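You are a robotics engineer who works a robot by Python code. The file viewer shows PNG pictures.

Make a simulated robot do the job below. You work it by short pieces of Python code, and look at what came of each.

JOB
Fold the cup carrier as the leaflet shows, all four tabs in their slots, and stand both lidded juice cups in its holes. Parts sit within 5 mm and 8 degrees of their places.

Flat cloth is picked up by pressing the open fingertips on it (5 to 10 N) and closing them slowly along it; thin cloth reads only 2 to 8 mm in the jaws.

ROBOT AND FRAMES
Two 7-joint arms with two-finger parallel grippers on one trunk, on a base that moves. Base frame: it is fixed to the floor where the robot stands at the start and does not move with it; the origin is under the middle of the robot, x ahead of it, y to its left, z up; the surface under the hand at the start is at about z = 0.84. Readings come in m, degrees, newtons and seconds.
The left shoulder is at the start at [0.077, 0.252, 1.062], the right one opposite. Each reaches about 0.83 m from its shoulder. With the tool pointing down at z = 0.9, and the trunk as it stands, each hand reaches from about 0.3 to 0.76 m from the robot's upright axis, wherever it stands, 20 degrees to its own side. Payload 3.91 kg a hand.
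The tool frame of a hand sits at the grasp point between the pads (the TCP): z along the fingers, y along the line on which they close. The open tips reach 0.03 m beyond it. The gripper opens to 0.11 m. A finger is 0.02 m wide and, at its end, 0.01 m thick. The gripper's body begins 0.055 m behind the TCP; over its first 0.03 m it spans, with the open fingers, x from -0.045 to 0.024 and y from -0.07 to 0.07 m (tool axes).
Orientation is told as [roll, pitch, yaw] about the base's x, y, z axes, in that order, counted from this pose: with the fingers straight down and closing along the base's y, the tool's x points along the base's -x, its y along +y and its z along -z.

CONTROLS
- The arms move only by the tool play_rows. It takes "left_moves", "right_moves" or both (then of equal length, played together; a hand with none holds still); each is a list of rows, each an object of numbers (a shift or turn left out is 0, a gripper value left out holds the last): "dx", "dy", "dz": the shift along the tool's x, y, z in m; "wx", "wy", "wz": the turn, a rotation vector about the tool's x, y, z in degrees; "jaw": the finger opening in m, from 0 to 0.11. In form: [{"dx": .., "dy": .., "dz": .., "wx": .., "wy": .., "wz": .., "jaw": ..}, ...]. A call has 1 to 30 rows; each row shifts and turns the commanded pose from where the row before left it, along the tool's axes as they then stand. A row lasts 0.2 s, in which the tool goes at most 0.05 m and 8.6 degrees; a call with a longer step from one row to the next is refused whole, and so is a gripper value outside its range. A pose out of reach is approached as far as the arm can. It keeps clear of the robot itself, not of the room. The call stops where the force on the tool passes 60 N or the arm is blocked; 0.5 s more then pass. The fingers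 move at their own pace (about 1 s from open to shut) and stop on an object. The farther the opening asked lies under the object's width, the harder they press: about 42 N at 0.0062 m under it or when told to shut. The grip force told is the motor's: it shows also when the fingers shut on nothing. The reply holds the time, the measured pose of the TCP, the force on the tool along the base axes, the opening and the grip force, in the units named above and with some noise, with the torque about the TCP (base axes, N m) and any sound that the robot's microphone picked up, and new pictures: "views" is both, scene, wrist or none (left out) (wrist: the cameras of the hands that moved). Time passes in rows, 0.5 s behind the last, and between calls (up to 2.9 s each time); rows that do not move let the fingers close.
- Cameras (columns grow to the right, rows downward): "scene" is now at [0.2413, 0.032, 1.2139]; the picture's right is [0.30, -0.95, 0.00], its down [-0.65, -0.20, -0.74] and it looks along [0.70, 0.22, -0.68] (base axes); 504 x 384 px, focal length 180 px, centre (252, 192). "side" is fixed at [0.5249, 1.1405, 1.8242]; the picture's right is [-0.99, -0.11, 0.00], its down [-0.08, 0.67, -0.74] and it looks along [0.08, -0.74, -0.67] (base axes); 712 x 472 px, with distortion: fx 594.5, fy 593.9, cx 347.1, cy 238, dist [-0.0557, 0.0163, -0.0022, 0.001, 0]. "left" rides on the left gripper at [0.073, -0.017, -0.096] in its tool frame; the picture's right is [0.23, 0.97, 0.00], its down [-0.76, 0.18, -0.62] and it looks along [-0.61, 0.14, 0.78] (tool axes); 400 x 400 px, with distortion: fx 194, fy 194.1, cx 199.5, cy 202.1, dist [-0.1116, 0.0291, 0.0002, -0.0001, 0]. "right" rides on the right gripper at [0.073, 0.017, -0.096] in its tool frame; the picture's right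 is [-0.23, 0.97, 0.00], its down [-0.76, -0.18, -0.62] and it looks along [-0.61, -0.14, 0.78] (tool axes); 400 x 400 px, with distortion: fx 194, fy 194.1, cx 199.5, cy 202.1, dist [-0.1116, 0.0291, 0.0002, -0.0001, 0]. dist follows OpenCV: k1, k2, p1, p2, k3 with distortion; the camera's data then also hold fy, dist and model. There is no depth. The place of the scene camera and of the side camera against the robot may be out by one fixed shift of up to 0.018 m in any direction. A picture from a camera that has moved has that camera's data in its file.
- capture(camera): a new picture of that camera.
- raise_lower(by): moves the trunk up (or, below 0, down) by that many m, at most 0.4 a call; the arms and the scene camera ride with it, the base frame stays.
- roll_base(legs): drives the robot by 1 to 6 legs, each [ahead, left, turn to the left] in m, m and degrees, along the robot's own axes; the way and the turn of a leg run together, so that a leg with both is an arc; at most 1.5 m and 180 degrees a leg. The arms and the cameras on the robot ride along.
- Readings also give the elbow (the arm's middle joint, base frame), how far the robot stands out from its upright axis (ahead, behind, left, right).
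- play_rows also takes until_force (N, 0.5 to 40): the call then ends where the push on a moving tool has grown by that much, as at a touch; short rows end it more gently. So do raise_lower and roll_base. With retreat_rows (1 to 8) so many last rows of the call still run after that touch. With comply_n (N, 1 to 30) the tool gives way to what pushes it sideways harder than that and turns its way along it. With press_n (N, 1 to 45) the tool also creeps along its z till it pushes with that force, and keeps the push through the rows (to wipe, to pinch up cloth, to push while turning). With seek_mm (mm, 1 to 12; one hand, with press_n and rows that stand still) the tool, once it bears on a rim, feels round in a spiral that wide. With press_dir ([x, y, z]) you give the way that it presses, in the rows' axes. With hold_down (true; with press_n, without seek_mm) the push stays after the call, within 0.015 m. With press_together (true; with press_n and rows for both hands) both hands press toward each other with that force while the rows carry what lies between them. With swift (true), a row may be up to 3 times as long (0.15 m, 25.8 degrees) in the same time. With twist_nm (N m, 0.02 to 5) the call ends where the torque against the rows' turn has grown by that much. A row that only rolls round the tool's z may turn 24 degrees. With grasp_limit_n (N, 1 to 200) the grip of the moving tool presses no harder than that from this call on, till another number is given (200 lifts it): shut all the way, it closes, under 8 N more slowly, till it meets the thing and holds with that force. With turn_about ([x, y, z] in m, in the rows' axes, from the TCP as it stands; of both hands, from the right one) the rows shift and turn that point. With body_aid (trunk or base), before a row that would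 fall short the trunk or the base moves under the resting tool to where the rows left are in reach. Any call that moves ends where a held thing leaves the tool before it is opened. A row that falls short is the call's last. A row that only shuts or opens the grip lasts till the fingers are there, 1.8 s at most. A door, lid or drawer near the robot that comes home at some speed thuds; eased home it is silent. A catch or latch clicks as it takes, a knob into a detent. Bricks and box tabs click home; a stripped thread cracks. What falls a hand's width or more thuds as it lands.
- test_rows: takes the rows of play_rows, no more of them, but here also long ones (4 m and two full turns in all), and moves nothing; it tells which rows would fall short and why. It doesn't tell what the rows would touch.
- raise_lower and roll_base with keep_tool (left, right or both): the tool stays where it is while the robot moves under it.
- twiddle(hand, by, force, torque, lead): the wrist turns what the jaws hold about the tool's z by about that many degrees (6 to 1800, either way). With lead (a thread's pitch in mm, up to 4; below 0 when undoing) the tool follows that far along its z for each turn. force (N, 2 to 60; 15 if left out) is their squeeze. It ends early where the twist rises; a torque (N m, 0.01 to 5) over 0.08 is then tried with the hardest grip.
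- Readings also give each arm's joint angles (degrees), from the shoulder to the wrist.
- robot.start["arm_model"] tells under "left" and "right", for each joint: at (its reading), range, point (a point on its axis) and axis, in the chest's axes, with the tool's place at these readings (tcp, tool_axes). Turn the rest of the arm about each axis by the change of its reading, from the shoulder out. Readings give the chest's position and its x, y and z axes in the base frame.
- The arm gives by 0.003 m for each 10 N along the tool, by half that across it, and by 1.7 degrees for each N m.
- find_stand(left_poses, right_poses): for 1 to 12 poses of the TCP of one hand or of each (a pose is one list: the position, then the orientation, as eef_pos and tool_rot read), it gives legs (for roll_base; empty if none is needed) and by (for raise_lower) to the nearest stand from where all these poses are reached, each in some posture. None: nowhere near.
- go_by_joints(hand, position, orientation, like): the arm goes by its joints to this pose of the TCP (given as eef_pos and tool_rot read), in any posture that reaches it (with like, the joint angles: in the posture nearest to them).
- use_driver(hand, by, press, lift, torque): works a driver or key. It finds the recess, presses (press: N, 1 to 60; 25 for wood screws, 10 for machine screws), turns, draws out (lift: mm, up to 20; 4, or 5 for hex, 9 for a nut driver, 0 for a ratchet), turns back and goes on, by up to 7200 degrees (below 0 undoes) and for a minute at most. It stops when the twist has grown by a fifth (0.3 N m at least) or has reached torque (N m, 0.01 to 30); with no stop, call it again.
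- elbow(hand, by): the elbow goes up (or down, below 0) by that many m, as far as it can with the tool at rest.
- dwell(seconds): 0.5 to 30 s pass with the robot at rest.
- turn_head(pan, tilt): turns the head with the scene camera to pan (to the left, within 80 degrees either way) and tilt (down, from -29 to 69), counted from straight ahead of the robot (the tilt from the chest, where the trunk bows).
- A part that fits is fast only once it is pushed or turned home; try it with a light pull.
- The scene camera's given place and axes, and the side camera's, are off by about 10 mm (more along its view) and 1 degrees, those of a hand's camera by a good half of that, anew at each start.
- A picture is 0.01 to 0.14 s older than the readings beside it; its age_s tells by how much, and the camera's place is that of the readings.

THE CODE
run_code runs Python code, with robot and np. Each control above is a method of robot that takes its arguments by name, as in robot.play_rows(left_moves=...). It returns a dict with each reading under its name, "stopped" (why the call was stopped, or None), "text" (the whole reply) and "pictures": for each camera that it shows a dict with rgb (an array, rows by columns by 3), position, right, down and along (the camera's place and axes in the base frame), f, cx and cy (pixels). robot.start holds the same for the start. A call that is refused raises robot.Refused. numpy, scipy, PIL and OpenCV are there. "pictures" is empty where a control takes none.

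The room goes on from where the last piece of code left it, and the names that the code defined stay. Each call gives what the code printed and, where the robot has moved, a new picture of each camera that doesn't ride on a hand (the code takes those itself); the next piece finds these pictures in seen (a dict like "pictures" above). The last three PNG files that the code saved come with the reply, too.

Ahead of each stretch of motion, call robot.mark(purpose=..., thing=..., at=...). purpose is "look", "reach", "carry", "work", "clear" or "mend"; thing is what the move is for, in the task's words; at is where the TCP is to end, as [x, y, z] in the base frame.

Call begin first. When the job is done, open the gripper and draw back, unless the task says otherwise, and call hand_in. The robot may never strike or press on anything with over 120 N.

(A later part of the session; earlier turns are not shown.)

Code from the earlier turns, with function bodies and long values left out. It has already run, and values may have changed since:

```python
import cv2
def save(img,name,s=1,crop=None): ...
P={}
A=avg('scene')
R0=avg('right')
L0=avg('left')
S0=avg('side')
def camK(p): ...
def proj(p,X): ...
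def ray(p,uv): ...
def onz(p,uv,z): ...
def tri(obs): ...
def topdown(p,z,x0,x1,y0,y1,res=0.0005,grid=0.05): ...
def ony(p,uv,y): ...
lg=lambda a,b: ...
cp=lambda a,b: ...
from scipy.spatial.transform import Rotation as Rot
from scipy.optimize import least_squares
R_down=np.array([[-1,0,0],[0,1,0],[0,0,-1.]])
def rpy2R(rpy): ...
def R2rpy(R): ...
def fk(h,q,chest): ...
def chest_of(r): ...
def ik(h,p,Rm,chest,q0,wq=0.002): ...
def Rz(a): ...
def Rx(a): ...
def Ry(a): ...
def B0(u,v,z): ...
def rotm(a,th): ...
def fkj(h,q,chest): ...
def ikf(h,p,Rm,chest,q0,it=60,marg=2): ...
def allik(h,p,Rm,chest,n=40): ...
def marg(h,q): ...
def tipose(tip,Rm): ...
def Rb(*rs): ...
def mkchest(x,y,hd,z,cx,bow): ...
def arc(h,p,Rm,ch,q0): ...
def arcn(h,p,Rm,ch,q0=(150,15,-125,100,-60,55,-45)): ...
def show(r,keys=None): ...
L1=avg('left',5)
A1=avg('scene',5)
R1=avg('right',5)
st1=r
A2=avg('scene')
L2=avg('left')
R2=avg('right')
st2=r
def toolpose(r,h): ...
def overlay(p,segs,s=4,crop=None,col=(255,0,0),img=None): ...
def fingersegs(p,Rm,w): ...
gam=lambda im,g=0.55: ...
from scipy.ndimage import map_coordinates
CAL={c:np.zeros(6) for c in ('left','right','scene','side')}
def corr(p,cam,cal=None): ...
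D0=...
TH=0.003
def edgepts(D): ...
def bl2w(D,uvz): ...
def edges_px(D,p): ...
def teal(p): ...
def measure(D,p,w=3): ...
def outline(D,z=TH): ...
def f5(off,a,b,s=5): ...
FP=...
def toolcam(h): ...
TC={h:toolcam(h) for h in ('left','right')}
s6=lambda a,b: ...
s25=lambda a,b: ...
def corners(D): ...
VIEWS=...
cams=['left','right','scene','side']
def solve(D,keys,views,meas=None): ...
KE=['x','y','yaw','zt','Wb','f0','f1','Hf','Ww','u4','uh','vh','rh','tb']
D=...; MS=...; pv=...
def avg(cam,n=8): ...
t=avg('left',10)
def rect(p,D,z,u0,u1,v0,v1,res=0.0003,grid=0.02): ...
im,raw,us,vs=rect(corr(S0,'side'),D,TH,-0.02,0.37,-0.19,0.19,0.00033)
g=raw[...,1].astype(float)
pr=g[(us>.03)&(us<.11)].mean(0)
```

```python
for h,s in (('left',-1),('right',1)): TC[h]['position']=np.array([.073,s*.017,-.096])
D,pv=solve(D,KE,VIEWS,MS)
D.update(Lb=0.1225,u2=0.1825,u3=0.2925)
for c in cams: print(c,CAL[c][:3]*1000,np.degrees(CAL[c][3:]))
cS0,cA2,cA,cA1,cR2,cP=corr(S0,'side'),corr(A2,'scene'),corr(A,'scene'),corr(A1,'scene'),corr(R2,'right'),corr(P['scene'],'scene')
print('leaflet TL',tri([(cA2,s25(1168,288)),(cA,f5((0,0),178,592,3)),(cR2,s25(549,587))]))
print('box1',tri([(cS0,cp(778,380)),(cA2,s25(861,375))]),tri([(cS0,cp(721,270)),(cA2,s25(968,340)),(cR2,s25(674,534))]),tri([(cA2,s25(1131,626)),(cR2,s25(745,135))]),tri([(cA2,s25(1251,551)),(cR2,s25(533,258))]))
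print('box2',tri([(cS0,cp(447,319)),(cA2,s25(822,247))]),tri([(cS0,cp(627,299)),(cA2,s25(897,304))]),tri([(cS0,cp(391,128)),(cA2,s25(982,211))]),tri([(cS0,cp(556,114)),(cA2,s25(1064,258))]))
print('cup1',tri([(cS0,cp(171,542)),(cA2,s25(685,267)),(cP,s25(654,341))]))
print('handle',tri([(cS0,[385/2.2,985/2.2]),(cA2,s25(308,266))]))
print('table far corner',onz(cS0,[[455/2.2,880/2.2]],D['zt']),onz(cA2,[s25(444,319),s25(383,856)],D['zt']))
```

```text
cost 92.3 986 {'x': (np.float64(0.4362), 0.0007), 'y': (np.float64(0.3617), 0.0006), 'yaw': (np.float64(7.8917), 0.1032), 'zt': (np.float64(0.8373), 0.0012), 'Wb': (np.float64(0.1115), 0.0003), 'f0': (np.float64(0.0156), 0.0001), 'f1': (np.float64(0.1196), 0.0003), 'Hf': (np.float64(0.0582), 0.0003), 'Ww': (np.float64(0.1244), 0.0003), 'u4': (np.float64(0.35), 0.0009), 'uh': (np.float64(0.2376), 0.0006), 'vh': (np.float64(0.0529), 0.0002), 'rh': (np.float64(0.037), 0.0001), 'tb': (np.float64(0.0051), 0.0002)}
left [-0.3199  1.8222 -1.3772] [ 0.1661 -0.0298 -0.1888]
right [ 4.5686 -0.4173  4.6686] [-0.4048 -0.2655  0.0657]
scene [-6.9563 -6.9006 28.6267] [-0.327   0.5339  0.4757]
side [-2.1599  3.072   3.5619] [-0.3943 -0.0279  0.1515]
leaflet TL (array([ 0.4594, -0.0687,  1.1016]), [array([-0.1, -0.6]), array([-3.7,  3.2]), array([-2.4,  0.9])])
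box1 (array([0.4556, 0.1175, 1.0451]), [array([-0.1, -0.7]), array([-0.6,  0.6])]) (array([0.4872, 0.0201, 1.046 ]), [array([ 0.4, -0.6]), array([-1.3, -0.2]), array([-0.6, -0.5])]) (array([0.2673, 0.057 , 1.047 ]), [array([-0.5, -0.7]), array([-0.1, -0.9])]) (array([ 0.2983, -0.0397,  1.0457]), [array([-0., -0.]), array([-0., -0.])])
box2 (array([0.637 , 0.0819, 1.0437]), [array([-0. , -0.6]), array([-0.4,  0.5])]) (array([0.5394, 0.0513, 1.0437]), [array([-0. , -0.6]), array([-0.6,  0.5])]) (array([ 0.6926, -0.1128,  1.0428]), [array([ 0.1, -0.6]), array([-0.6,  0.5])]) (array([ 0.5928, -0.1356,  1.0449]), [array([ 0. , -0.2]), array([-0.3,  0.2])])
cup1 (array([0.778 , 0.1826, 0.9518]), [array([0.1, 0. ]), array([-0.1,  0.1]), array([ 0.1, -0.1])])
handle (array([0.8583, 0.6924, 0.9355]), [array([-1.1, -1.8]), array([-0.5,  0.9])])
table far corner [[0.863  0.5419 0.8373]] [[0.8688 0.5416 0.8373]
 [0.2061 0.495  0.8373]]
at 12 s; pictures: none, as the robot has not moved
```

```python
ZT=D['zt']
def mkbox(c,yaw,hx,hy,z0,z1): return (np.array([c[0],c[1],(z0+z1)/2]),Rz(yaw),np.array([hx,hy,(z1-z0)/2]))
OBS={'box1':mkbox((0.377,0.039),17.8,0.1,0.052,ZT,1.046),'box2':mkbox((0.615,-0.029),16.5,0.052,0.1,ZT,1.046),
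 'table':mkbox((0.56,-0.48),-3.5,0.33,1.0,ZT-0.04,ZT),'wall':mkbox((0.98,0.3),-2,0.1,2,0,2.4),'handle':mkbox((0.87,0.695),0,0.03,0.015,0.92,1.3),
 'cup1':mkbox((0.778,0.183),0,0.045,0.045,ZT,0.955),'cup2':mkbox((0.785,-0.195),0,0.045,0.045,ZT,0.955)}
ang=np.degrees(np.arctan2(0.165,0.265))
OBS['leaf']=(np.array([0.385,-0.283,0.97]),Rz(1.5)@Ry(ang),np.array([0.004,0.22,0.16]))
OBS['table']=mkbox((0.47,-0.478),-4.0,0.33,1.0,ZT-0.04,ZT)
def dbox(X,b):
    q=np.abs((X-b[0])@b[1])-b[2]; return np.linalg.norm(np.maximum(q,0),axis=-1)+np.minimum(q.max(-1),0)
def handsph(h,p,Rm,w=0.11):
    s=-1 if h=='left' else 1; L=[]
    for z in (0.02,0,-0.025,-0.05):
        for sg in (-1,1): L.append((0,sg*(w/2+0.005),z,0.011))
    for x in (-0.03,0.009):
        for y in (-0.055,-0.02,0.02,0.055):
            for z in (-0.07,-0.1): L.append((x,y,z,0.017))
    L+=[(0.083,s*0.02,-0.11,0.028),(0.06,s*0.014,-0.14,0.02),(0,0,-0.135,0.045),(0,0,-0.19,0.052)]
    L=np.array(L); return p+L[:,:3]@Rm.T,L[:,3]
def armsph(h,q,ch,w=0.11):
    p,Rm,pts,_=fkj(h,q,ch); X,r_=handsph(h,p,Rm,w)
    ex=[pts[1]+(pts[3]-pts[1])*t for t in (.3,.55,.8,1)]+[pts[3]+(pts[5]-pts[3])*t for t in (.2,.4,.6,.8)]
    return np.r_[X,ex],np.r_[r_,[.065,.065,.06,.06,.06,.065,.065,.05]]
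def clear(X,r_,skip=()):
    d={k:(dbox(X,b)-r_).min() for k,b in OBS.items() if k not in skip}; k=min(d,key=d.get); return d[k],k
def B(u,v,z): return bl2w(D,[u,v,z])
def Rb(*rs):
    M=Rz(D['yaw'])
    for r_ in rs: M=M@r_
    return M@R_down
ch=chest_of(st2); q0=np.array(st2['right_joint angles']); res=[]
for x in (0.36,0.42,0.48):
  for y in (0.12,0.2,0.27):
    for z in (1.14,1.2):
      for nm,Rm in (('v',Rb(Rz(-90))),('t',Rb(Rx(20),Rz(-90)))):
        p=np.array([x,y,z])
        for q1,pts in arcn('right',p,Rm,ch)[-3:]:
            c=min(clear(*armsph('right',q0+(q1-q0)*t,ch)) for t in np.linspace(0.1,1,12))
            zmin=min(fkj('right',q0+(q1-q0)*t,ch)[0][2] for t in np.linspace(0,1,12))
            res.append((round(c[0],3),c[1],x,y,z,nm,np.round(q1),round(marg('right',q1)),np.round(pts[3],2),round(zmin,3)))
res.sort(key=lambda a:-a[0])
for a in res[:25]: print(a)
```

```text
(np.float64(0.064), 'box1', 0.36, 0.12, 1.2, 't', array([ 167.,   55., -109.,  118.,  -41.,   83.,  -38.]), 3, array([ 0.2 , -0.19,  1.32]), np.float64(1.161))
(np.float64(0.063), 'box1', 0.36, 0.12, 1.2, 't', array([ 168.,   55., -110.,  118.,  -41.,   82.,  -38.]), 2, array([ 0.2 , -0.19,  1.32]), np.float64(1.161))
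(np.float64(0.063), 'box1', 0.36, 0.12, 1.2, 't', array([ 168.,   55., -110.,  118.,  -41.,   82.,  -38.]), 2, array([ 0.2 , -0.19,  1.32]), np.float64(1.161))
(np.float64(0.063), 'box1', 0.36, 0.2, 1.2, 't', array([ 168.,   42., -109.,  116.,  -38.,   73.,  -32.]), 2, array([ 0.23, -0.14,  1.36]), np.float64(1.164))
(np.float64(0.063), 'box1', 0.36, 0.2, 1.2, 't', array([ 168.,   42., -110.,  116.,  -38.,   73.,  -32.]), 2, array([ 0.23, -0.14,  1.36]), np.float64(1.164))
(np.float64(0.063), 'box1', 0.36, 0.2, 1.2, 't', array([ 166.,   42., -108.,  116.,  -39.,   74.,  -31.]), 4, array([ 0.23, -0.14,  1.35]), np.float64(1.164))
(np.float64(0.063), 'box1', 0.36, 0.27, 1.2, 't', array([ 165.,   30., -106.,  112.,  -38.,   68.,  -27.]), 5, array([ 0.26, -0.08,  1.38]), np.float64(1.168))
(np.float64(0.063), 'box1', 0.36, 0.27, 1.2, 't', array([ 168.,   30., -109.,  112.,  -35.,   67.,  -29.]), 2, array([ 0.25, -0.08,  1.39]), np.float64(1.168))
(np.float64(0.063), 'box1', 0.36, 0.27, 1.2, 't', array([ 167.,   30., -108.,  112.,  -36.,   67.,  -28.]), 3, array([ 0.25, -0.08,  1.38]), np.float64(1.168))
(np.float64(0.062), 'box1', 0.36, 0.27, 1.2, 'v', array([ 167.,   20., -105.,  105.,  -42.,   84.,  -22.]), 3, array([ 0.27, -0.02,  1.4 ]), np.float64(1.162))
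(np.float64(0.062), 'box1', 0.36, 0.27, 1.2, 'v', array([ 167.,   20., -105.,  105.,  -42.,   84.,  -22.]), 3, array([ 0.26, -0.02,  1.4 ]), np.float64(1.163))
(np.float64(0.061), 'box1', 0.36, 0.27, 1.2, 'v', array([ 168.,   19., -106.,  105.,  -41.,   83.,  -23.]), 2, array([ 0.26, -0.02,  1.4 ]), np.float64(1.163))
(np.float64(0.06), 'box1', 0.36, 0.12, 1.2, 'v', array([ 167.,   45., -106.,  117.,  -49.,   94.,  -30.]), 3, array([ 0.22, -0.15,  1.35]), np.float64(1.154))
(np.float64(0.06), 'box1', 0.36, 0.12, 1.2, 'v', array([ 168.,   45., -107.,  117.,  -48.,   94.,  -31.]), 2, array([ 0.22, -0.15,  1.35]), np.float64(1.154))
(np.float64(0.06), 'box1', 0.36, 0.12, 1.2, 'v', array([ 168.,   45., -107.,  117.,  -48.,   94.,  -31.]), 2, array([ 0.22, -0.15,  1.35]), np.float64(1.154))
(np.float64(0.06), 'box1', 0.36, 0.2, 1.2, 'v', array([ 168.,   31., -107.,  112.,  -45.,   87.,  -25.]), 2, array([ 0.25, -0.09,  1.38]), np.float64(1.158))
(np.float64(0.06), 'box1', 0.36, 0.2, 1.2, 'v', array([ 168.,   31., -107.,  112.,  -44.,   87.,  -26.]), 2, array([ 0.25, -0.09,  1.39]), np.float64(1.158))
(np.float64(0.06), 'box1', 0.36, 0.2, 1.2, 'v', array([ 168.,   31., -107.,  112.,  -44.,   87.,  -26.]), 2, array([ 0.25, -0.09,  1.38]), np.float64(1.158))
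(np.float64(0.058), 'box1', 0.42, 0.27, 1.2, 't', array([ 161.,   27., -108.,  100.,  -39.,   72.,  -34.]), 9, array([ 0.28, -0.07,  1.37]), np.float64(1.159))
(np.float64(0.058), 'box1', 0.42, 0.27, 1.2, 't', array([ 166.,   25., -114.,  100.,  -34.,   69.,  -38.]), 4, array([ 0.27, -0.06,  1.38]), np.float64(1.161))
(np.float64(0.057), 'box1', 0.42, 0.27, 1.2, 't', array([ 168.,   24., -118.,  100.,  -31.,   68.,  -41.]), 2, array([ 0.26, -0.05,  1.39]), np.float64(1.162))
(np.float64(0.055), 'box1', 0.42, 0.12, 1.2, 't', array([ 165.,   48., -114.,  106.,  -41.,   82.,  -46.]), 5, array([ 0.22, -0.17,  1.33]), np.float64(1.153))
(np.float64(0.055), 'box1', 0.42, 0.12, 1.2, 't', array([ 168.,   47., -118.,  106.,  -40.,   81.,  -48.]), 2, array([ 0.22, -0.17,  1.34]), np.float64(1.153))
(np.float64(0.055), 'box1', 0.42, 0.12, 1.2, 't', array([ 167.,   48., -116.,  106.,  -41.,   81.,  -47.]), 3, array([ 0.22, -0.17,  1.33]), np.float64(1.153))
(np.float64(0.055), 'box1', 0.42, 0.2, 1.2, 't', array([ 163.,   37., -111.,  104.,  -40.,   76.,  -39.]), 7, array([ 0.26, -0.12,  1.35]), np.float64(1.157))
at 12 s; pictures: none, as the robot has not moved
```

```python
def campose(h):
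    p=robot.capture(camera=h)['pictures'][h]; Rw=camK(p)[2]; Rt=camK(TC[h])[2]
    Rm=Rw.T@Rt; return np.array(p['position'])-Rm@TC[h]['position'],Rm
# nominal camera axes in the tool frame, symmetric for the two hands
for k in ('right','down','along'):
    a=TC['left'][k]; b=TC['right'][k]*np.array([1,-1,1])*(-1 if k=='right' else 1); m=(a+b)/2
    TC['left'][k]=m; TC['right'][k]=m*np.array([1,-1,1])*(-1 if k=='right' else 1)
print(L0['position'],L1['position'],R0['position'],R1['position'])
for h in ('left','right'):
    p,Rm=campose(h); print(h,p,R2rpy(Rm),st2[h+'_eef_pos'],st2[h+'_tool_rot'])
p=np.array([0.41,0.26,1.19]); Rm=Rb(Rx(8),Rz(-90))
q1,ok,pts=ikf('right',p,Rm,ch,[156,24,-100,100,-48,82,-28]); print(q1,ok,pts[3])
print(min(clear(*armsph('right',q0+(q1-q0)*t,ch)) for t in np.linspace(0.05,1,25)))
robot.mark(purpose="reach",thing="cup carrier's right end flap",at=p.tolist())
r=robot.go_by_joints(hand='right',position=p.tolist(),orientation=R2rpy(Rm).tolist(),like=q1.tolist()); show(r)
pp,RR=campose('right'); print(pp,R2rpy(RR),R2rpy(Rm))
R3=avg('right',5); save(R3['rgb'],'right.png',2)
```

```text
[0.326  0.2821 1.1783] [0.3258 0.2817 1.2666] [ 0.2483 -0.3616  1.2025] [ 0.2484 -0.3617  1.2923]
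left [0.4013 0.6097 1.1722] [ 0.0064 -0.0189 -0.4104] [0.4032, 0.6088, 1.1704] [0.1, -0.2, -0.5]
right [ 0.32   -0.0667  1.1969] [-0.0033 -0.1321 -0.3857] [0.3189, -0.0661, 1.198] [0.0, -0.1, -0.6]
[ 157.0314   24.6758 -101.3773  100.956   -48.3772   83.2482  -25.9169] True [ 0.2972 -0.0512  1.3572]
(np.float64(0.05154093392240815), 'box1')
stopped None
time 17.6
left_eef_pos [0.403, 0.6089, 1.1706]
left_tool_rot [0.1, -0.2, -0.5]
left_force [0.7, -0.6, 0.2]
left_torque [0.0, 0.01, -0.01]
left_gripper_width 0.1101
left_joint angles [5.0, 129.9, 41.2, 113.5, -50.6, 87.3, -136.1]
left_elbow [0.1655, 0.8068, 1.3577]
right_eef_pos [0.4108, 0.259, 1.1908]
right_tool_rot [0.1, 8.2, -82.0]
right_force [-0.3, 0.5, 0.3]
right_torque [0.03, -0.01, -0.03]
right_gripper_width 0.1099
right_joint angles [154.6, 25.1, -98.0, 100.9, -50.4, 85.3, -24.1]
right_elbow [0.304, -0.0546, 1.3448]
chest position [0.0422, 0.3148, 1.1584]
stops so far 1
[0.41   0.258  1.1901] [  0.0276   8.1054 -82.1183] [ -0.       8.     -82.1083]
at 18 s; pictures: scene, side, right.png
```

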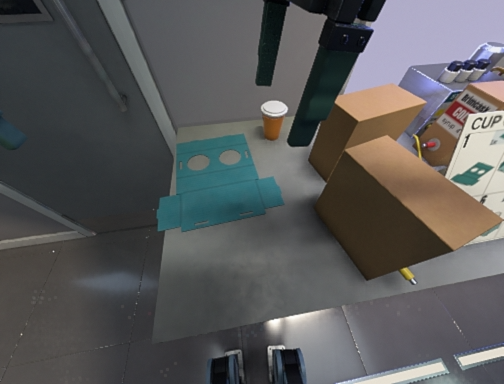

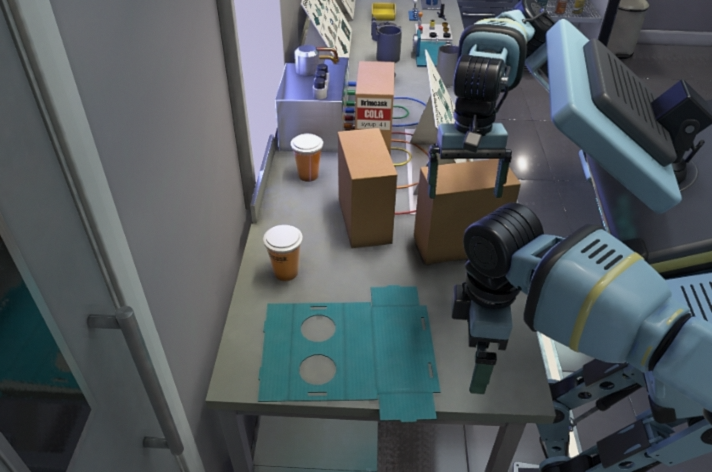

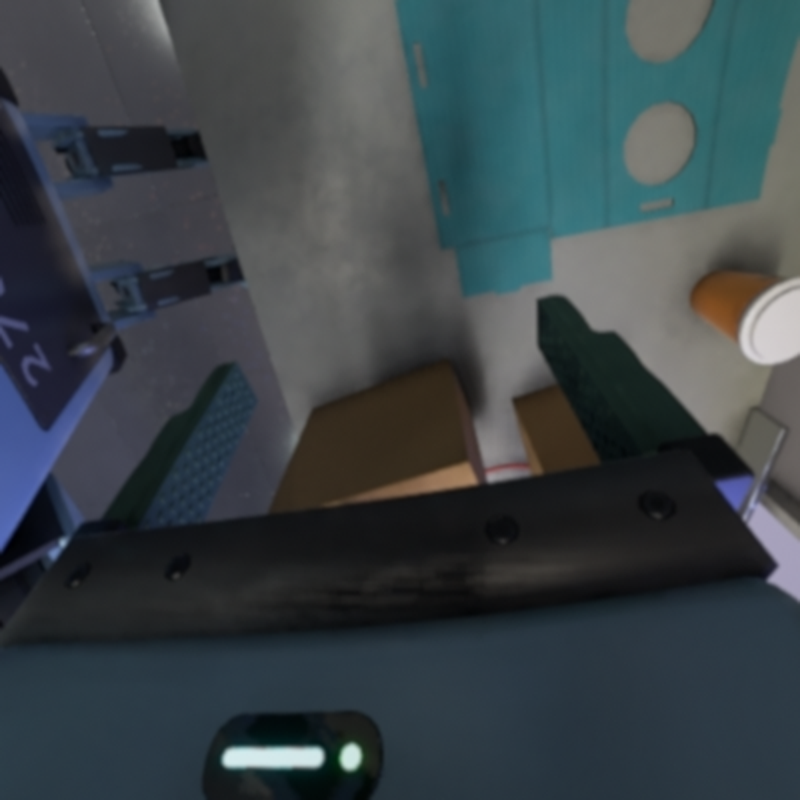

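```python
stR=r; ch=chest_of(r); q0=np.array(r['left_joint angles'])
RLh=Rb(Rx(-45),Rz(90))
def tcp_for(pt,Rm,loc): return pt-Rm@np.array(loc)
# lowest line of the left tips when leaning outward: tool x=-0.01, z=0.03
p=tcp_for(B(0.066,0.03,0.13),RLh,(-0.01,0,0.03))
for q1,pts in arcn('left',p,RLh,ch):
    c=min(clear(*armsph('left',q0+(q1-q0)*t,ch)) for t in np.linspace(0.05,1,15))
    path=np.array([fkj('left',q0+(q1-q0)*t,ch)[0] for t in np.linspace(0,1,9)])
    print(np.round(q1),round(marg('left',q1)),np.round(pts[3],2),round(c[0],3),c[1],path[:,1].max().round(2),path[:,2].min().round(3))
print(p)
```

```text
[ 84.  43. -53. 110. -88.  69. -25.] 34 [0.29 0.78 1.03] 0.12 table 0.74 0.989
[ 89.  45. -59. 110. -85.  65. -26.] 34 [0.3  0.78 1.05] 0.124 table 0.74 0.992
[ 95.  47. -67. 110. -82.  60. -26.] 34 [0.3  0.79 1.07] 0.127 table 0.74 0.995
[101.  49. -75. 110. -79.  55. -27.] 34 [0.3 0.8 1.1] 0.131 table 0.74 0.996
[108.  50. -85. 110. -74.  50. -29.] 34 [0.3  0.8  1.12] 0.133 table 0.73 0.996
[116.  50. -94. 110. -70.  46. -31.] 34 [0.3  0.8  1.15] 0.133 table 0.73 0.996
[ 123.   49. -103.  110.  -65.   41.  -33.] 34 [0.3  0.8  1.17] 0.133 table 0.73 0.996
[ 129.   48. -111.  110.  -59.   37.  -37.] 34 [0.3  0.79 1.2 ] 0.133 table 0.72 0.996
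[ 134.   46. -117.  110.  -54.   34.  -41.] 30 [0.3  0.79 1.22] 0.133 table 0.72 0.996
[ 138.   45. -123.  110.  -48.   31.  -45.] 24 [0.3  0.78 1.23] 0.133 table 0.72 0.996
[ 141.   43. -127.  110.  -43.   29.  -49.] 20 [0.3  0.78 1.25] 0.133 table 0.71 0.996
[0.4955 0.4145 0.9956]
at 18 s; pictures: none, as the robot has not moved
```

```python
p=tcp_for(B(0.066,0.02,0.07),RLh,(-0.01,0,0.03))
q1,ok,pts=ikf('left',p,RLh,ch,[112,48,-90,110,-72,46,-30])
print(q1,min(clear(*armsph('left',q0+(q1-q0)*t,ch)) for t in np.linspace(0.05,1,15)))
robot.mark(purpose="reach",thing="cup carrier's base panel",at=p.tolist())
r=robot.go_by_joints(hand='left',position=p.tolist(),orientation=R2rpy(RLh).tolist(),like=q1.tolist()); show(r)
pp,RR=campose('left'); print(p,pp,R2rpy(RR),R2rpy(RLh))
CMD={'left':(p.copy(),RLh.copy()),'right':(np.array([0.41,0.26,1.19]),Rb(Rx(8),Rz(-90)))}
L3=avg('left',5); save(overlay(corr(L3,'left'),outline(D),2.5),'left.png')
```

```text
[107.1997  47.6381 -93.3857 108.0469 -76.2842  41.8017 -31.6415] (np.float64(0.07314835947812505), 'table')
stopped None
time 22.6
left_eef_pos [0.4973, 0.4047, 0.935]
left_tool_rot [-0.1, 45.1, 97.8]
left_force [-0.4, 0.1, 0.1]
left_torque [0.0, 0.03, -0.02]
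left_gripper_width 0.1101
left_joint angles [105.5, 47.9, -91.7, 108.3, -77.5, 42.5, -31.3]
left_elbow [0.3071, 0.7899, 1.1113]
right_eef_pos [0.4107, 0.2593, 1.1906]
right_tool_rot [0.0, 8.1, -82.0]
right_force [-0.4, -0.6, -0.2]
right_torque [0.0, -0.01, 0.0]
right_gripper_width 0.1099
right_joint angles [154.5, 25.1, -98.0, 101.0, -50.4, 85.2, -24.1]
right_elbow [0.3066, -0.055, 1.345]
chest position [0.0421, 0.3148, 1.1589]
stops so far 1
[0.4968 0.4046 0.9356] [0.4952 0.4055 0.9346] [ 0.0349 45.0042 97.8372] [-0.     45.     97.8917]
at 23 s; pictures: scene, side, left.png
```

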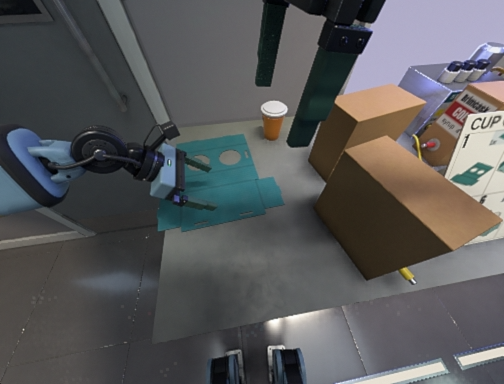

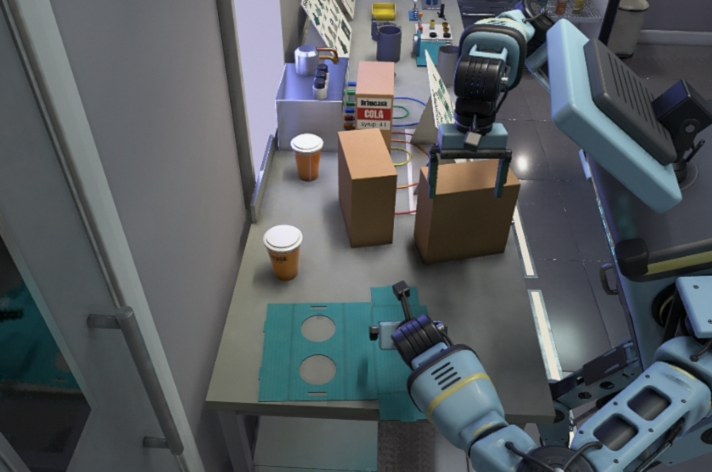

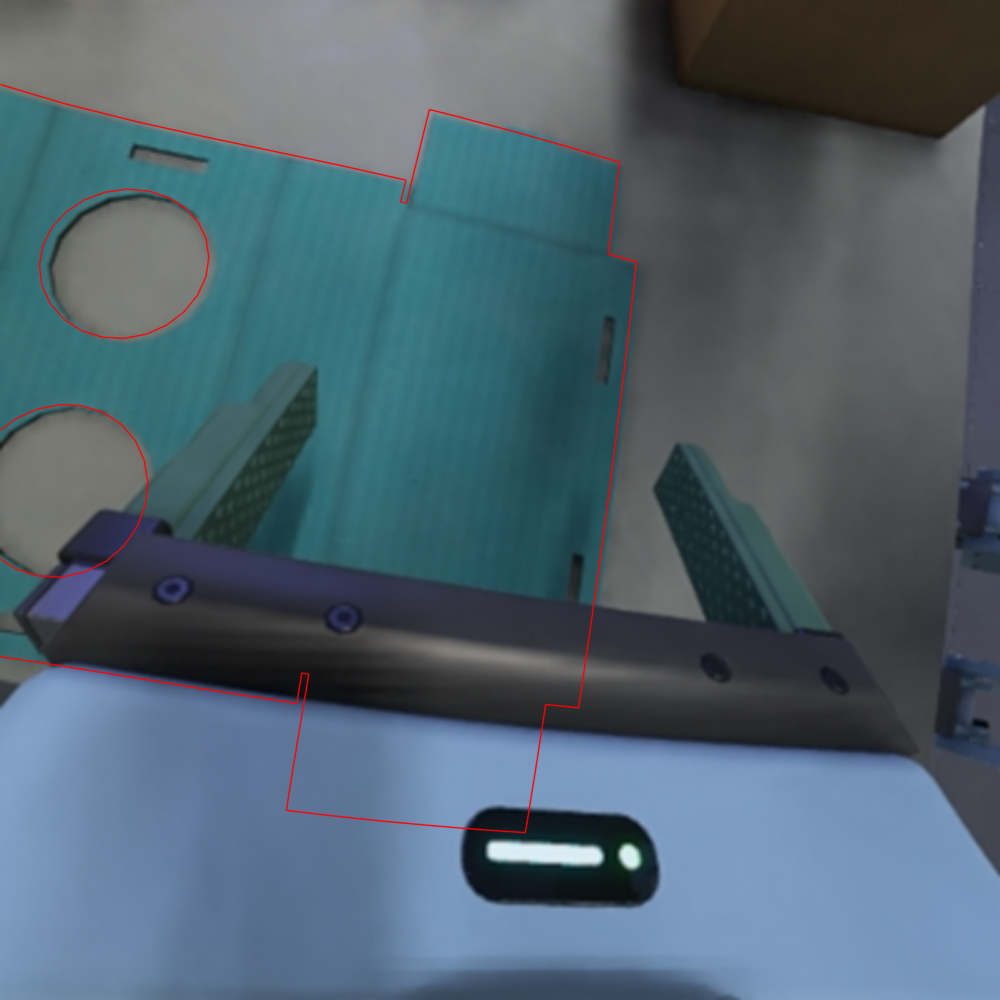

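```python
VIEWS+= [('right',R3,{}),('left',L3,{})]; pv=np.r_[pv,np.zeros((2,6))]
for it in range(2):
    MS=[measure(D,corr(p_,c,np.r_[CAL[c],pv[j]]),4 if it==0 else 2) for j,(c,p_,_) in enumerate(VIEWS)]; print([len(m) for m in MS])
    D,pv=solve(D,KE,VIEWS,MS)
for c in cams: print(c,CAL[c][:3]*1000,np.degrees(CAL[c][3:]))
print(pv[:,:3]*1000)
from scipy.spatial.transform import Slerp
def interp(a,b,n,ease=False):
    sl_=Slerp([0,1],Rot.from_matrix([a[1],b[1]])); ts=np.arange(1,n+1)/n
    if ease: ts=0.5*ts+0.5*(3*ts**2-2*ts**3)
    return [(a[0]+(b[0]-a[0])*t,sl_(t).as_matrix()) for t in ts]
def nsteps(a,b,dp=0.03,dr=6):
    return int(max(1,np.ceil(np.linalg.norm(b[0]-a[0])/dp),np.ceil(np.degrees(Rot.from_matrix(a[1].T@b[1]).magnitude())/dr)))
def line(a,b,dp=0.03,dr=6,ease=False): return interp(a,b,nsteps(a,b,dp,dr),ease)
def spline(ws,n):
    # smooth path through way poses
    from scipy.interpolate import PchipInterpolator
    d=[max(np.linalg.norm(b[0]-a[0])/0.03,np.degrees(Rot.from_matrix(a[1].T@b[1]).magnitude())/6,1e-3) for a,b in zip(ws[:-1],ws[1:])]
    s=np.r_[0,np.cumsum(d)]; ts=np.linspace(0,s[-1],n+1)[1:]
    Pp=PchipInterpolator(s,np.array([w[0] for w in ws]))(ts); Rs=Slerp(s,Rot.from_matrix([w[1] for w in ws]))(np.clip(ts,0,s[-1])).as_matrix()
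    return list(zip(Pp,Rs))
def torows(h,path,jaw=None):
    p,Rm=CMD[h]; rows=[]
    for i,(p2,R2_) in enumerate(path):
        d=Rm.T@(p2-p); w=Rot.from_matrix(Rm.T@R2_).as_rotvec(degrees=True)
        row=dict(dx=float(d[0]),dy=float(d[1]),dz=float(d[2]),wx=float(w[0]),wy=float(w[1]),wz=float(w[2]))
        if isinstance(jaw,dict) and i in jaw: row['jaw']=float(jaw[i])
        elif jaw is not None and not isinstance(jaw,dict) and i==0: row['jaw']=float(jaw)
        rows.append(row); p,Rm=p2,R2_
    return rows
LAST=r
def play(left=None,right=None,lj=None,rj=None,test=False,**kw):
    global LAST
    a={}
    if left is not None and right is not None:
        n=max(len(left),len(right)); left=left+[left[-1]]*(n-len(left)); right=right+[right[-1]]*(n-len(right))
    if left is not None: a['left_moves']=torows('left',left,lj)
    if right is not None: a['right_moves']=torows('right',right,rj)
    if test:
        t=robot.test_rows(**a); print(t['text']); return t
    r=robot.play_rows(**a,**kw); LAST=r
    for h,pa in (('left',left),('right',right)):
        if pa is None: continue
        cp_,cR=campose(h)
        if r['stopped'] or any(k in kw for k in('press_n','comply_n')): CMD[h]=(cp_,cR)
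        else: CMD[h]=(pa[-1][0].copy(),pa[-1][1].copy())
        print(h,'at',cp_,'err mm',np.round((cp_-pa[-1][0])*1000,1),'rot',np.round(Rot.from_matrix(cR@pa[-1][1].T).as_rotvec(degrees=True),1),'F',r[h+'_force'],'T',r[h+'_torque'],'w',r[h+'_gripper_width'],r[h+'_grip_force'],'elb',r[h+'_elbow'],'q',r[h+'_joint angles'])
    std=set(robot.start.keys())
    for ln in r['text'].split('\n'):
        if ln.split(':')[0] not in std and not ln.startswith('stops so far'): print('  |',ln)
    return r
def w2b(X,D_=None):
    D_=D_ or D; return (np.asarray(X)-[D_['x'],D_['y'],D_['zt']])@Rz(D_['yaw'])
robot.mark(purpose="reach",thing="cup carrier's base panel",at=tcp_for(B(0.067,0.01,TH),RLh,(-0.01,0,0.03)).tolist())
g=(tcp_for(B(0.067,0.01,0.011),RLh,(-0.01,0,0.03)),RLh)
r=play(left=line(CMD['left'],g,0.013),lj=0.07)
g=(tcp_for(B(0.067,0.01,-0.005),RLh,(-0.01,0,0.03)),RLh)
r=play(left=line(CMD['left'],g,0.0015),until_force=3)
pp,RR=campose('left'); print('tip in blank',w2b(pp+RR@np.array([-0.01,0,0.03])))
```

```text
[143, 100, 100, 156, 143, 54, 136, 88, 84]
cost 118.1 1109 {'x': (np.float64(0.4349), 0.0004), 'y': (np.float64(0.3616), 0.0005), 'yaw': (np.float64(7.9126), 0.0894), 'zt': (np.float64(0.8377), 0.0008), 'Wb': (np.float64(0.1114), 0.0003), 'f0': (np.float64(0.0156), 0.0001), 'f1': (np.float64(0.1194), 0.0003), 'Hf': (np.float64(0.0581), 0.0002), 'Ww': (np.float64(0.1241), 0.0002), 'u4': (np.float64(0.3491), 0.0007), 'uh': (np.float64(0.2369), 0.0004), 'vh': (np.float64(0.0528), 0.0001), 'rh': (np.float64(0.0368), 0.0001), 'tb': (np.float64(0.005), 0.0002)}
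[157, 112, 117, 154, 145, 58, 148, 96, 88]
cost 109.3 1180 {'x': (np.float64(0.4349), 0.0004), 'y': (np.float64(0.3615), 0.0005), 'yaw': (np.float64(7.9013), 0.0884), 'zt': (np.float64(0.8375), 0.0008), 'Wb': (np.float64(0.1115), 0.0003), 'f0': (np.float64(0.0156), 0.0001), 'f1': (np.float64(0.1195), 0.0003), 'Hf': (np.float64(0.0581), 0.0002), 'Ww': (np.float64(0.1243), 0.0002), 'u4': (np.float64(0.3495), 0.0007), 'uh': (np.float64(0.2371), 0.0004), 'vh': (np.float64(0.0528), 0.0001), 'rh': (np.float64(0.0369), 0.0001), 'tb': (np.float64(0.0051), 0.0002)}
left [-0.1632  2.2027 -1.6553] [ 0.0223 -0.0329 -0.1806]
right [ 4.9512 -0.4025  4.7152] [-0.4376 -0.2138  0.1645]
scene [-7.077  -6.2065 28.1822] [-0.3068  0.5409  0.4845]
side [-0.4182  4.0334  5.1593] [-0.4307 -0.018   0.1575]
[[-0.0042  0.0403  0.0516]
 [-0.3165 -0.7701 -0.4543]
 [-0.3027  0.049   0.068 ]
 [-0.3217  0.4845 -0.2508]
 [ 0.2509 -0.5466  0.5327]
 [ 0.0517 -0.3856 -0.4036]
 [ 0.0118 -0.3038 -0.5118]
 [ 0.5764 -0.6386  0.1533]
 [-0.6723 -0.3427 -0.5292]]
left at [0.4971 0.3944 0.8767] err mm [-0.8 -0.3 -0.1] rot [-0.1 -0.2 -0.1] F [0.1, 0.7, 1.0] T [0.0, 0.03, -0.03] w 0.0701 0.2 elb [0.3135, 0.7771, 1.0815] q [99.8, 44.7, -94.4, 104.0, -80.6, 37.3, -34.4]
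  | left joints allow a turn about the tool's z of: [140.0, -280.0]
left at [0.4975 0.3948 0.8706] err mm [-0.4  0.1  9.8] rot [-0.1 -0.   0. ] F [-0.2, -0.7, -0.7] T [0.0, 0.02, 0.02] w 0.0701 0.0 elb [0.3108, 0.7766, 1.0774] q [99.1, 44.6, -94.5, 103.6, -80.8, 36.9, -34.7]
  | left joints allow a turn about the tool's z of: [130.0, -280.0]
  | stopped in row 7 (left hand): the force on the tool changed by as much as was asked; the commanded pose now lies on the row's line, as far along as the tool got
tip in blank [0.0666 0.0101 0.0049]
at 26 s; pictures: scene, side
```

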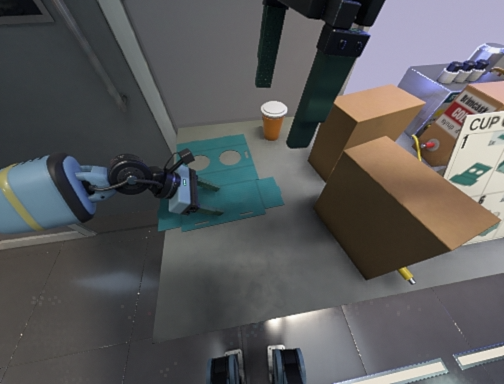

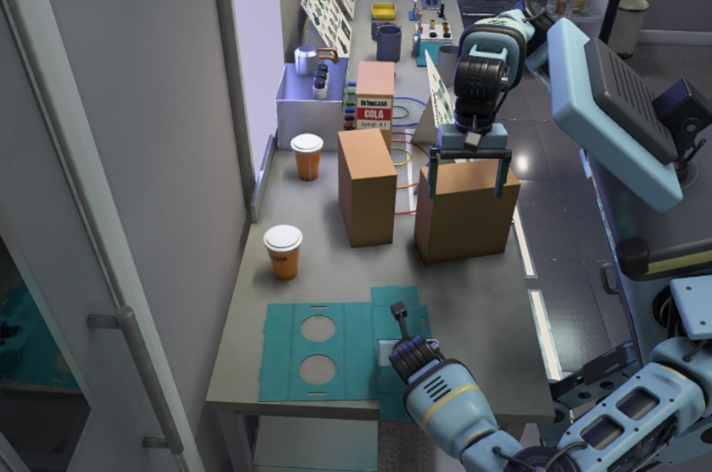

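```python
def pdir(h,d=(0,0,-1)): return (CMD[h][1].T@np.array(d,float)).tolist()
p0,R0_=CMD['left']; tip=p0+R0_@np.array([-0.01,0,0.03])
tip2=tip+Rz(D['yaw'])@np.array([-0.015,0.026,0]); R1_=Rz(3)@R0_
g=(tcp_for(tip2,R1_,(-0.01,0,0.03)),R1_)
robot.mark(purpose="work",thing="cup carrier: slide to the table's end and hold down",at=g[0].tolist())
r=play(left=[CMD['left']]*3+interp(CMD['left'],g,8,True),press_n=6,press_dir=pdir('left'),hold_down=True)
pp,RR=campose('left'); print('tip in blank',w2b(pp+RR@np.array([-0.01,0,0.03])))
L4=avg('left',5); A4=avg('scene',5); S4=avg('side',5); R4=avg('right',5)
Dn=dict(D); o=B(0,0,0); piv=tip.copy(); piv[2]=o[2]; o2=Rz(3)@(o-piv)+piv+(tip2-tip); Dn.update(x=o2[0],y=o2[1],yaw=D['yaw']+3)
save(overlay(corr(L4,'left'),outline(Dn),2.5),'left.png'); save(overlay(corr(S4,'side'),outline(Dn),5,(245,275,475,450)),'side.png')
```

```text
left at [0.4788 0.4178 0.8687] err mm [ 0.5 -0.5 -1.9] rot [-0.2 -0.4  0.1] F [1.8, -0.7, 5.4] T [-0.17, 0.1, 0.01] w 0.0699 0.1 elb [0.2896, 0.797, 1.0828] q [98.8, 50.0, -95.6, 109.7, -85.7, 34.2, -29.2]
  | left_still pressing with: 6
  | left joints allow a turn about the tool's z of: [140.0, -280.0]
tip in blank [0.0523 0.0354 0.003 ]
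at 28 s; pictures: scene, side, left.png, side.png
```

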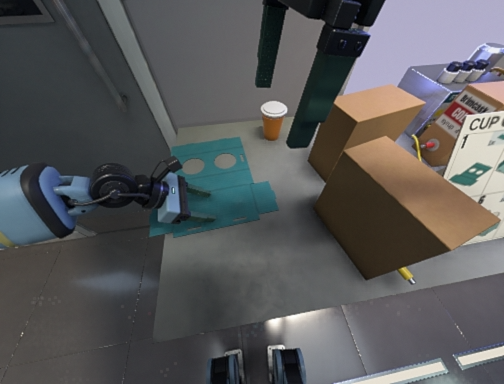

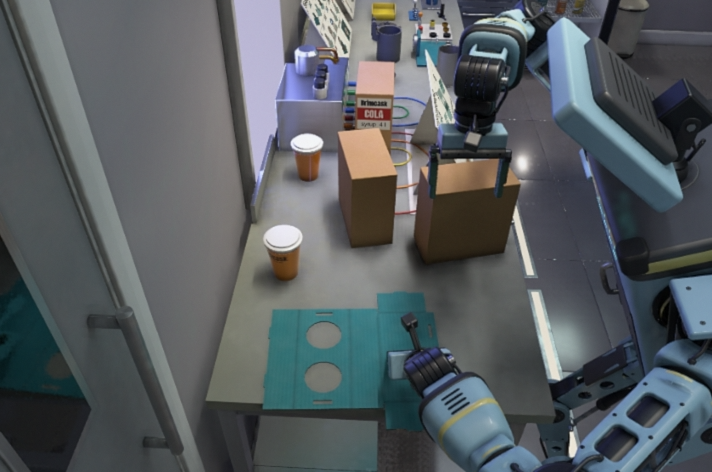

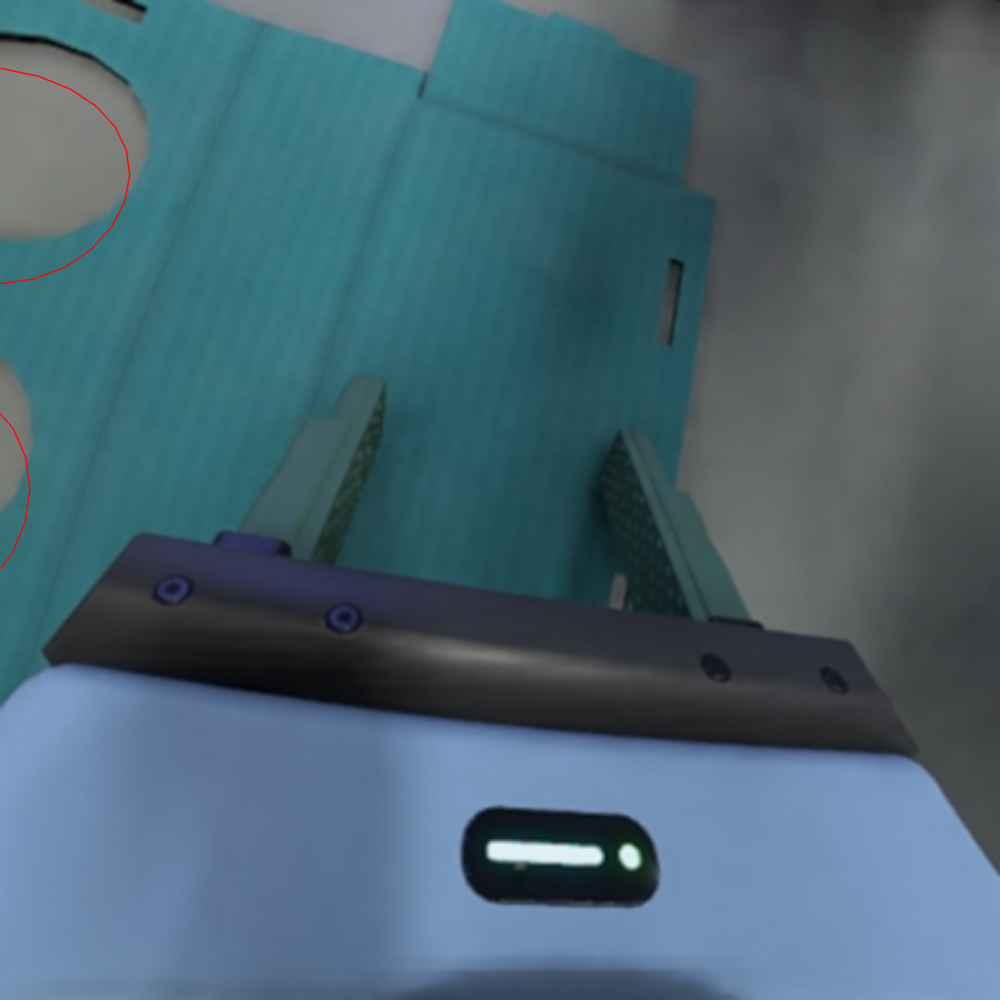

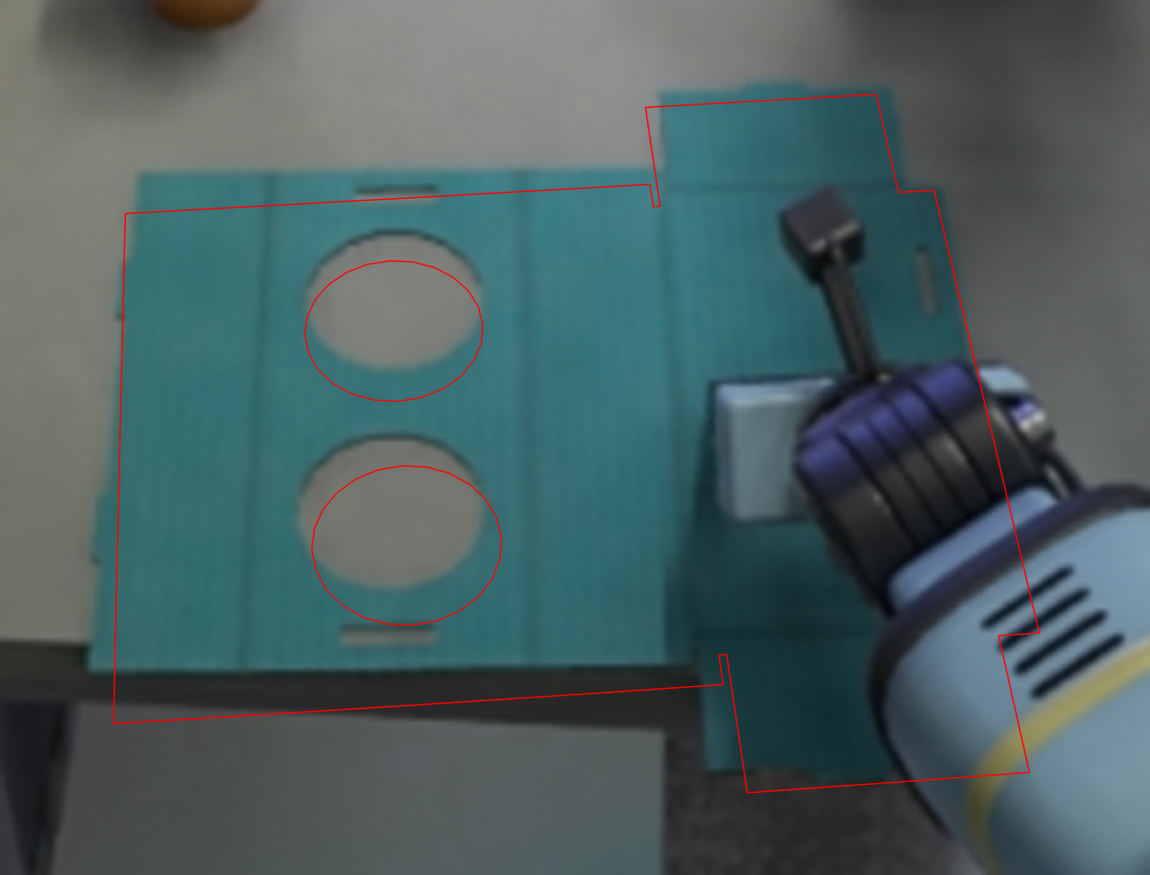

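```python
def fitpose(D_,views,ws=(5,3,2),sel=None,keys=('x','y','yaw')):
    d=dict(D_)
    for w in ws:
        qs=[corr(p_,c) for c,p_ in views]; ms=[measure(d,q,w) for q in qs]
        if sel is not None:
            ok=sel(edgepts(d)); ms=[m[ok[m[:,0].astype(int)]] for m in ms]
        def f(x):
            e=dict(d); e.update(zip(keys,x)); res=[]
            for q,m in zip(qs,ms):
                if len(m): a,_=edges_px(e,q); res+=list(((a[m[:,0].astype(int)]-m[:,1:3])*m[:,3:5]).sum(1)/0.4)
            return np.array(res)
        s=least_squares(f,[d[k] for k in keys],loss='soft_l1',x_scale='jac'); d.update(zip(keys,s.x))
    print([len(m) for m in ms],'rms',np.round(np.sqrt(np.mean(s.fun**2))*.4,2),{k:round(float(d[k]),4) for k in keys}); return d
Dorig=dict(D)
Dn=dict(D); o2=B(0,0,0)+(tip2-tip); Dn.update(x=o2[0],y=o2[1],yaw=D['yaw']-0.6)
Dn=fitpose(Dn,[('side',S4)],(8,4,2))
for v in ([('scene',A4)],[('left',L4)],[('right',R4)]): fitpose(Dn,v,(3,2))
D=fitpose(Dn,[('side',S4),('scene',A4),('left',L4),('right',R4)],(3,2))
r=play(left=[CMD['left']]*3,press_n=16,press_dir=pdir('left'),hold_down=True)
pp,RR=campose('left'); print('tip in blank',w2b(pp+RR@np.array([-0.01,0,0.03])))
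# right hand plan check
RRp=Rb(Rz(-90)); g=(B(0.0675,-0.153,0.06),RRp)
path=spline([CMD['right'],(B(0.06,-0.153,0.16),RRp),g],14)
play(right=path,test=True)
ch=chest_of(r); q=np.array(r['right_joint angles'])
for p_,R_ in path[1::3]:
    q,ok,pts=ikf('right',p_,R_,ch,q); print(np.round(q),np.round(pts[3],2),clear(*armsph('right',q,ch),skip=('table',)))
```

```text
[108] rms 0.17 {'x': 0.4207, 'y': 0.3803, 'yaw': 7.3816}
[120] rms 0.09 {'x': 0.421, 'y': 0.3788, 'yaw': 7.5054}
[46] rms 0.78 {'x': 0.4214, 'y': 0.383, 'yaw': 7.1567}
[90] rms 0.16 {'x': 0.4203, 'y': 0.3791, 'yaw': 7.4524}
[108, 119, 48, 89] rms 0.55 {'x': 0.4207, 'y': 0.3797, 'yaw': 7.4318}
left at [0.4785 0.4186 0.8699] err mm [-0.3  0.7  1.2] rot [-0.4  0.   0. ] F [-0.1, 0.3, 16.1] T [-0.27, 0.17, -0.03] w 0.0701 0.0 elb [0.2901, 0.7992, 1.0818] q [98.3, 50.1, -95.3, 109.5, -85.1, 33.9, -29.9]
  | left_mean force: [0.27, 0.26, 12.61]
  | left_still pressing with: 16
  | right_mean force: [0.28, -0.23, -0.3]
  | left joints allow a turn about the tool's z of: [140.0, -290.0]
tip in blank [0.0634 0.0165 0.0043]
every row is in reach
[ 151.   25. -102.  100.  -55.   83.  -27.] [ 0.32 -0.05  1.33] (np.float64(0.14378028842704108), 'box1')
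[ 145.   23. -106.   98.  -61.   80.  -30.] [ 0.34 -0.05  1.3 ] (np.float64(0.11592438702689707), 'box1')
[ 140.   21. -111.   96.  -67.   76.  -30.] [ 0.35 -0.04  1.28] (np.float64(0.07911243393957465), 'box1')
[ 134.   19. -115.   95.  -72.   71.  -30.] [ 0.37 -0.02  1.25] (np.float64(0.06290716194943062), 'box1')
[ 128.   17. -119.   92.  -78.   65.  -29.] [ 0.38 -0.01  1.21] (np.float64(0.027442255024101622), 'box1')
at 29 s; pictures: scene, side
```

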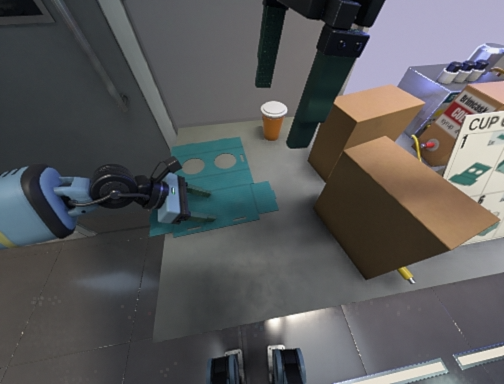

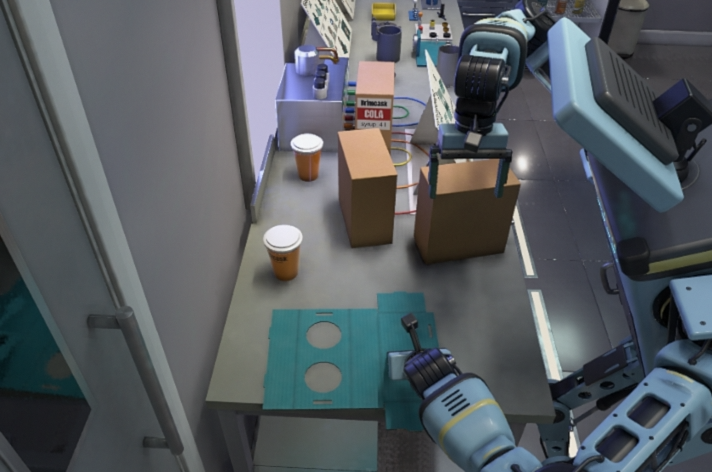

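```python
for tilt in (0,-6):
  Rm=Rb(Rx(tilt),Rz(-90)); p_=B(0.0675,-0.150,0.004)-0.03*Rm[:,2]
  for j1 in (120,130,140,150,160,168):
    q,ok,pts=ikf('right',p_,Rm,ch,[j1,18,-j1+5,92,-70,60,-30])
    X,r_=armsph('right',q,ch); d=dbox(X,OBS['box1'])-r_
    print(tilt,np.round(q),ok,np.round(pts[3],3),np.round(d[-8:],3),round(d[:-8].min(),3))
```

```text
0 [ 126.   16. -121.   91.  -79.   63.  -28.] True [ 0.381 -0.007  1.198] [0.1   0.072 0.083 0.092 0.065 0.032 0.008 0.037] 0.067
0 [ 129.   14. -126.   91.  -74.   58.  -30.] True [0.381 0.005 1.217] [0.104 0.082 0.098 0.111 0.08  0.044 0.017 0.041] 0.067
0 [ 132.   11. -131.   91.  -70.   54.  -31.] True [0.379 0.017 1.232] [0.107 0.09  0.111 0.126 0.092 0.053 0.025 0.044] 0.067
0 [ 135.    9. -134.   91.  -66.   51.  -33.] True [0.377 0.028 1.245] [0.11  0.096 0.12  0.139 0.102 0.06  0.031 0.047] 0.067
0 [ 137.    7. -137.   91.  -62.   49.  -34.] True [0.375 0.037 1.254] [0.113 0.101 0.128 0.148 0.109 0.066 0.036 0.05 ] 0.067
0 [ 138.    6. -139.   91.  -60.   47.  -35.] True [0.374 0.044 1.259] [0.114 0.104 0.132 0.153 0.114 0.07  0.039 0.051] 0.067
-6 [ 127.   12. -122.   89.  -79.   66.  -26.] True [0.385 0.017 1.204] [0.1   0.074 0.088 0.098 0.069 0.036 0.02  0.056] 0.077
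-6 [ 130.    9. -128.   89.  -75.   62.  -27.] True [0.383 0.029 1.222] [0.104 0.084 0.102 0.116 0.084 0.047 0.029 0.06 ] 0.077
-6 [ 133.    7. -132.   89.  -70.   58.  -28.] True [0.38  0.042 1.237] [0.108 0.091 0.114 0.131 0.095 0.057 0.036 0.063] 0.077
-6 [ 135.    5. -136.   89.  -66.   55.  -30.] True [0.378 0.053 1.248] [0.111 0.098 0.123 0.142 0.105 0.065 0.042 0.066] 0.077
-6 [ 137.    3. -139.   89.  -63.   52.  -31.] True [0.375 0.062 1.257] [0.114 0.103 0.13  0.151 0.112 0.071 0.048 0.068] 0.077
-6 [ 138.    2. -140.   89.  -61.   51.  -32.] True [0.374 0.068 1.261] [0.115 0.105 0.134 0.155 0.115 0.074 0.05  0.07 ] 0.077
at 29 s; pictures: none, as the robot has not moved
```

```python
RRp=Rb(Rx(-3),Rz(-90))
def tipat(u,v,z,Rm): return (B(u,v,z)-0.03*Rm[:,2],Rm)
g=tipat(0.0675,-0.150,0.065,RRp)
robot.mark(purpose="reach",thing="cup carrier's right end flap",at=tipat(0.0675,-0.150,0.002,RRp)[0].tolist())
path=spline([CMD['right'],tipat(0.05,-0.150,0.17,RRp),g],13)
r=play(right=path)
ch=chest_of(r); q=np.array(r['right_joint angles']); X,r_=armsph('right',q,ch); print(clear(X,r_,skip=('table',)),fkj('right',q,ch)[2][3],r['chest position'],r['left_force'])
R5=avg('right',6); fitpose(D,[('right',R5)],(4,2),sel=lambda E:(E[:,1]<-0.1))
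save(overlay(corr(R5,'right'),outline(D)+fingersegs(*campose('right'),.11),2.5),'right.png')
```

```text
right at [0.5076 0.2405 0.9308] err mm [ 0.7 -0.8 -1.7] rot [-0.1  0.3  0.2] F [0.0, -1.1, 0.4] T [-0.01, -0.01, 0.01] w 0.1099 0.1 elb [0.3755, -0.006, 1.2298] q [130.7, 15.9, -117.0, 91.9, -75.8, 70.4, -28.1]
  | left_still pressing with: 16
  | right joints allow a turn about the tool's z of: [210.0, -140.0]
(np.float64(0.058453763488077806), 'box1') [ 0.3755 -0.0069  1.2315] [0.0407, 0.3128, 1.1643] [0.9, -0.9, 14.9]
[20] rms 0.17 {'x': 0.4209, 'y': 0.3775, 'yaw': 7.5475}
at 32 s; pictures: scene, side, right.png
```

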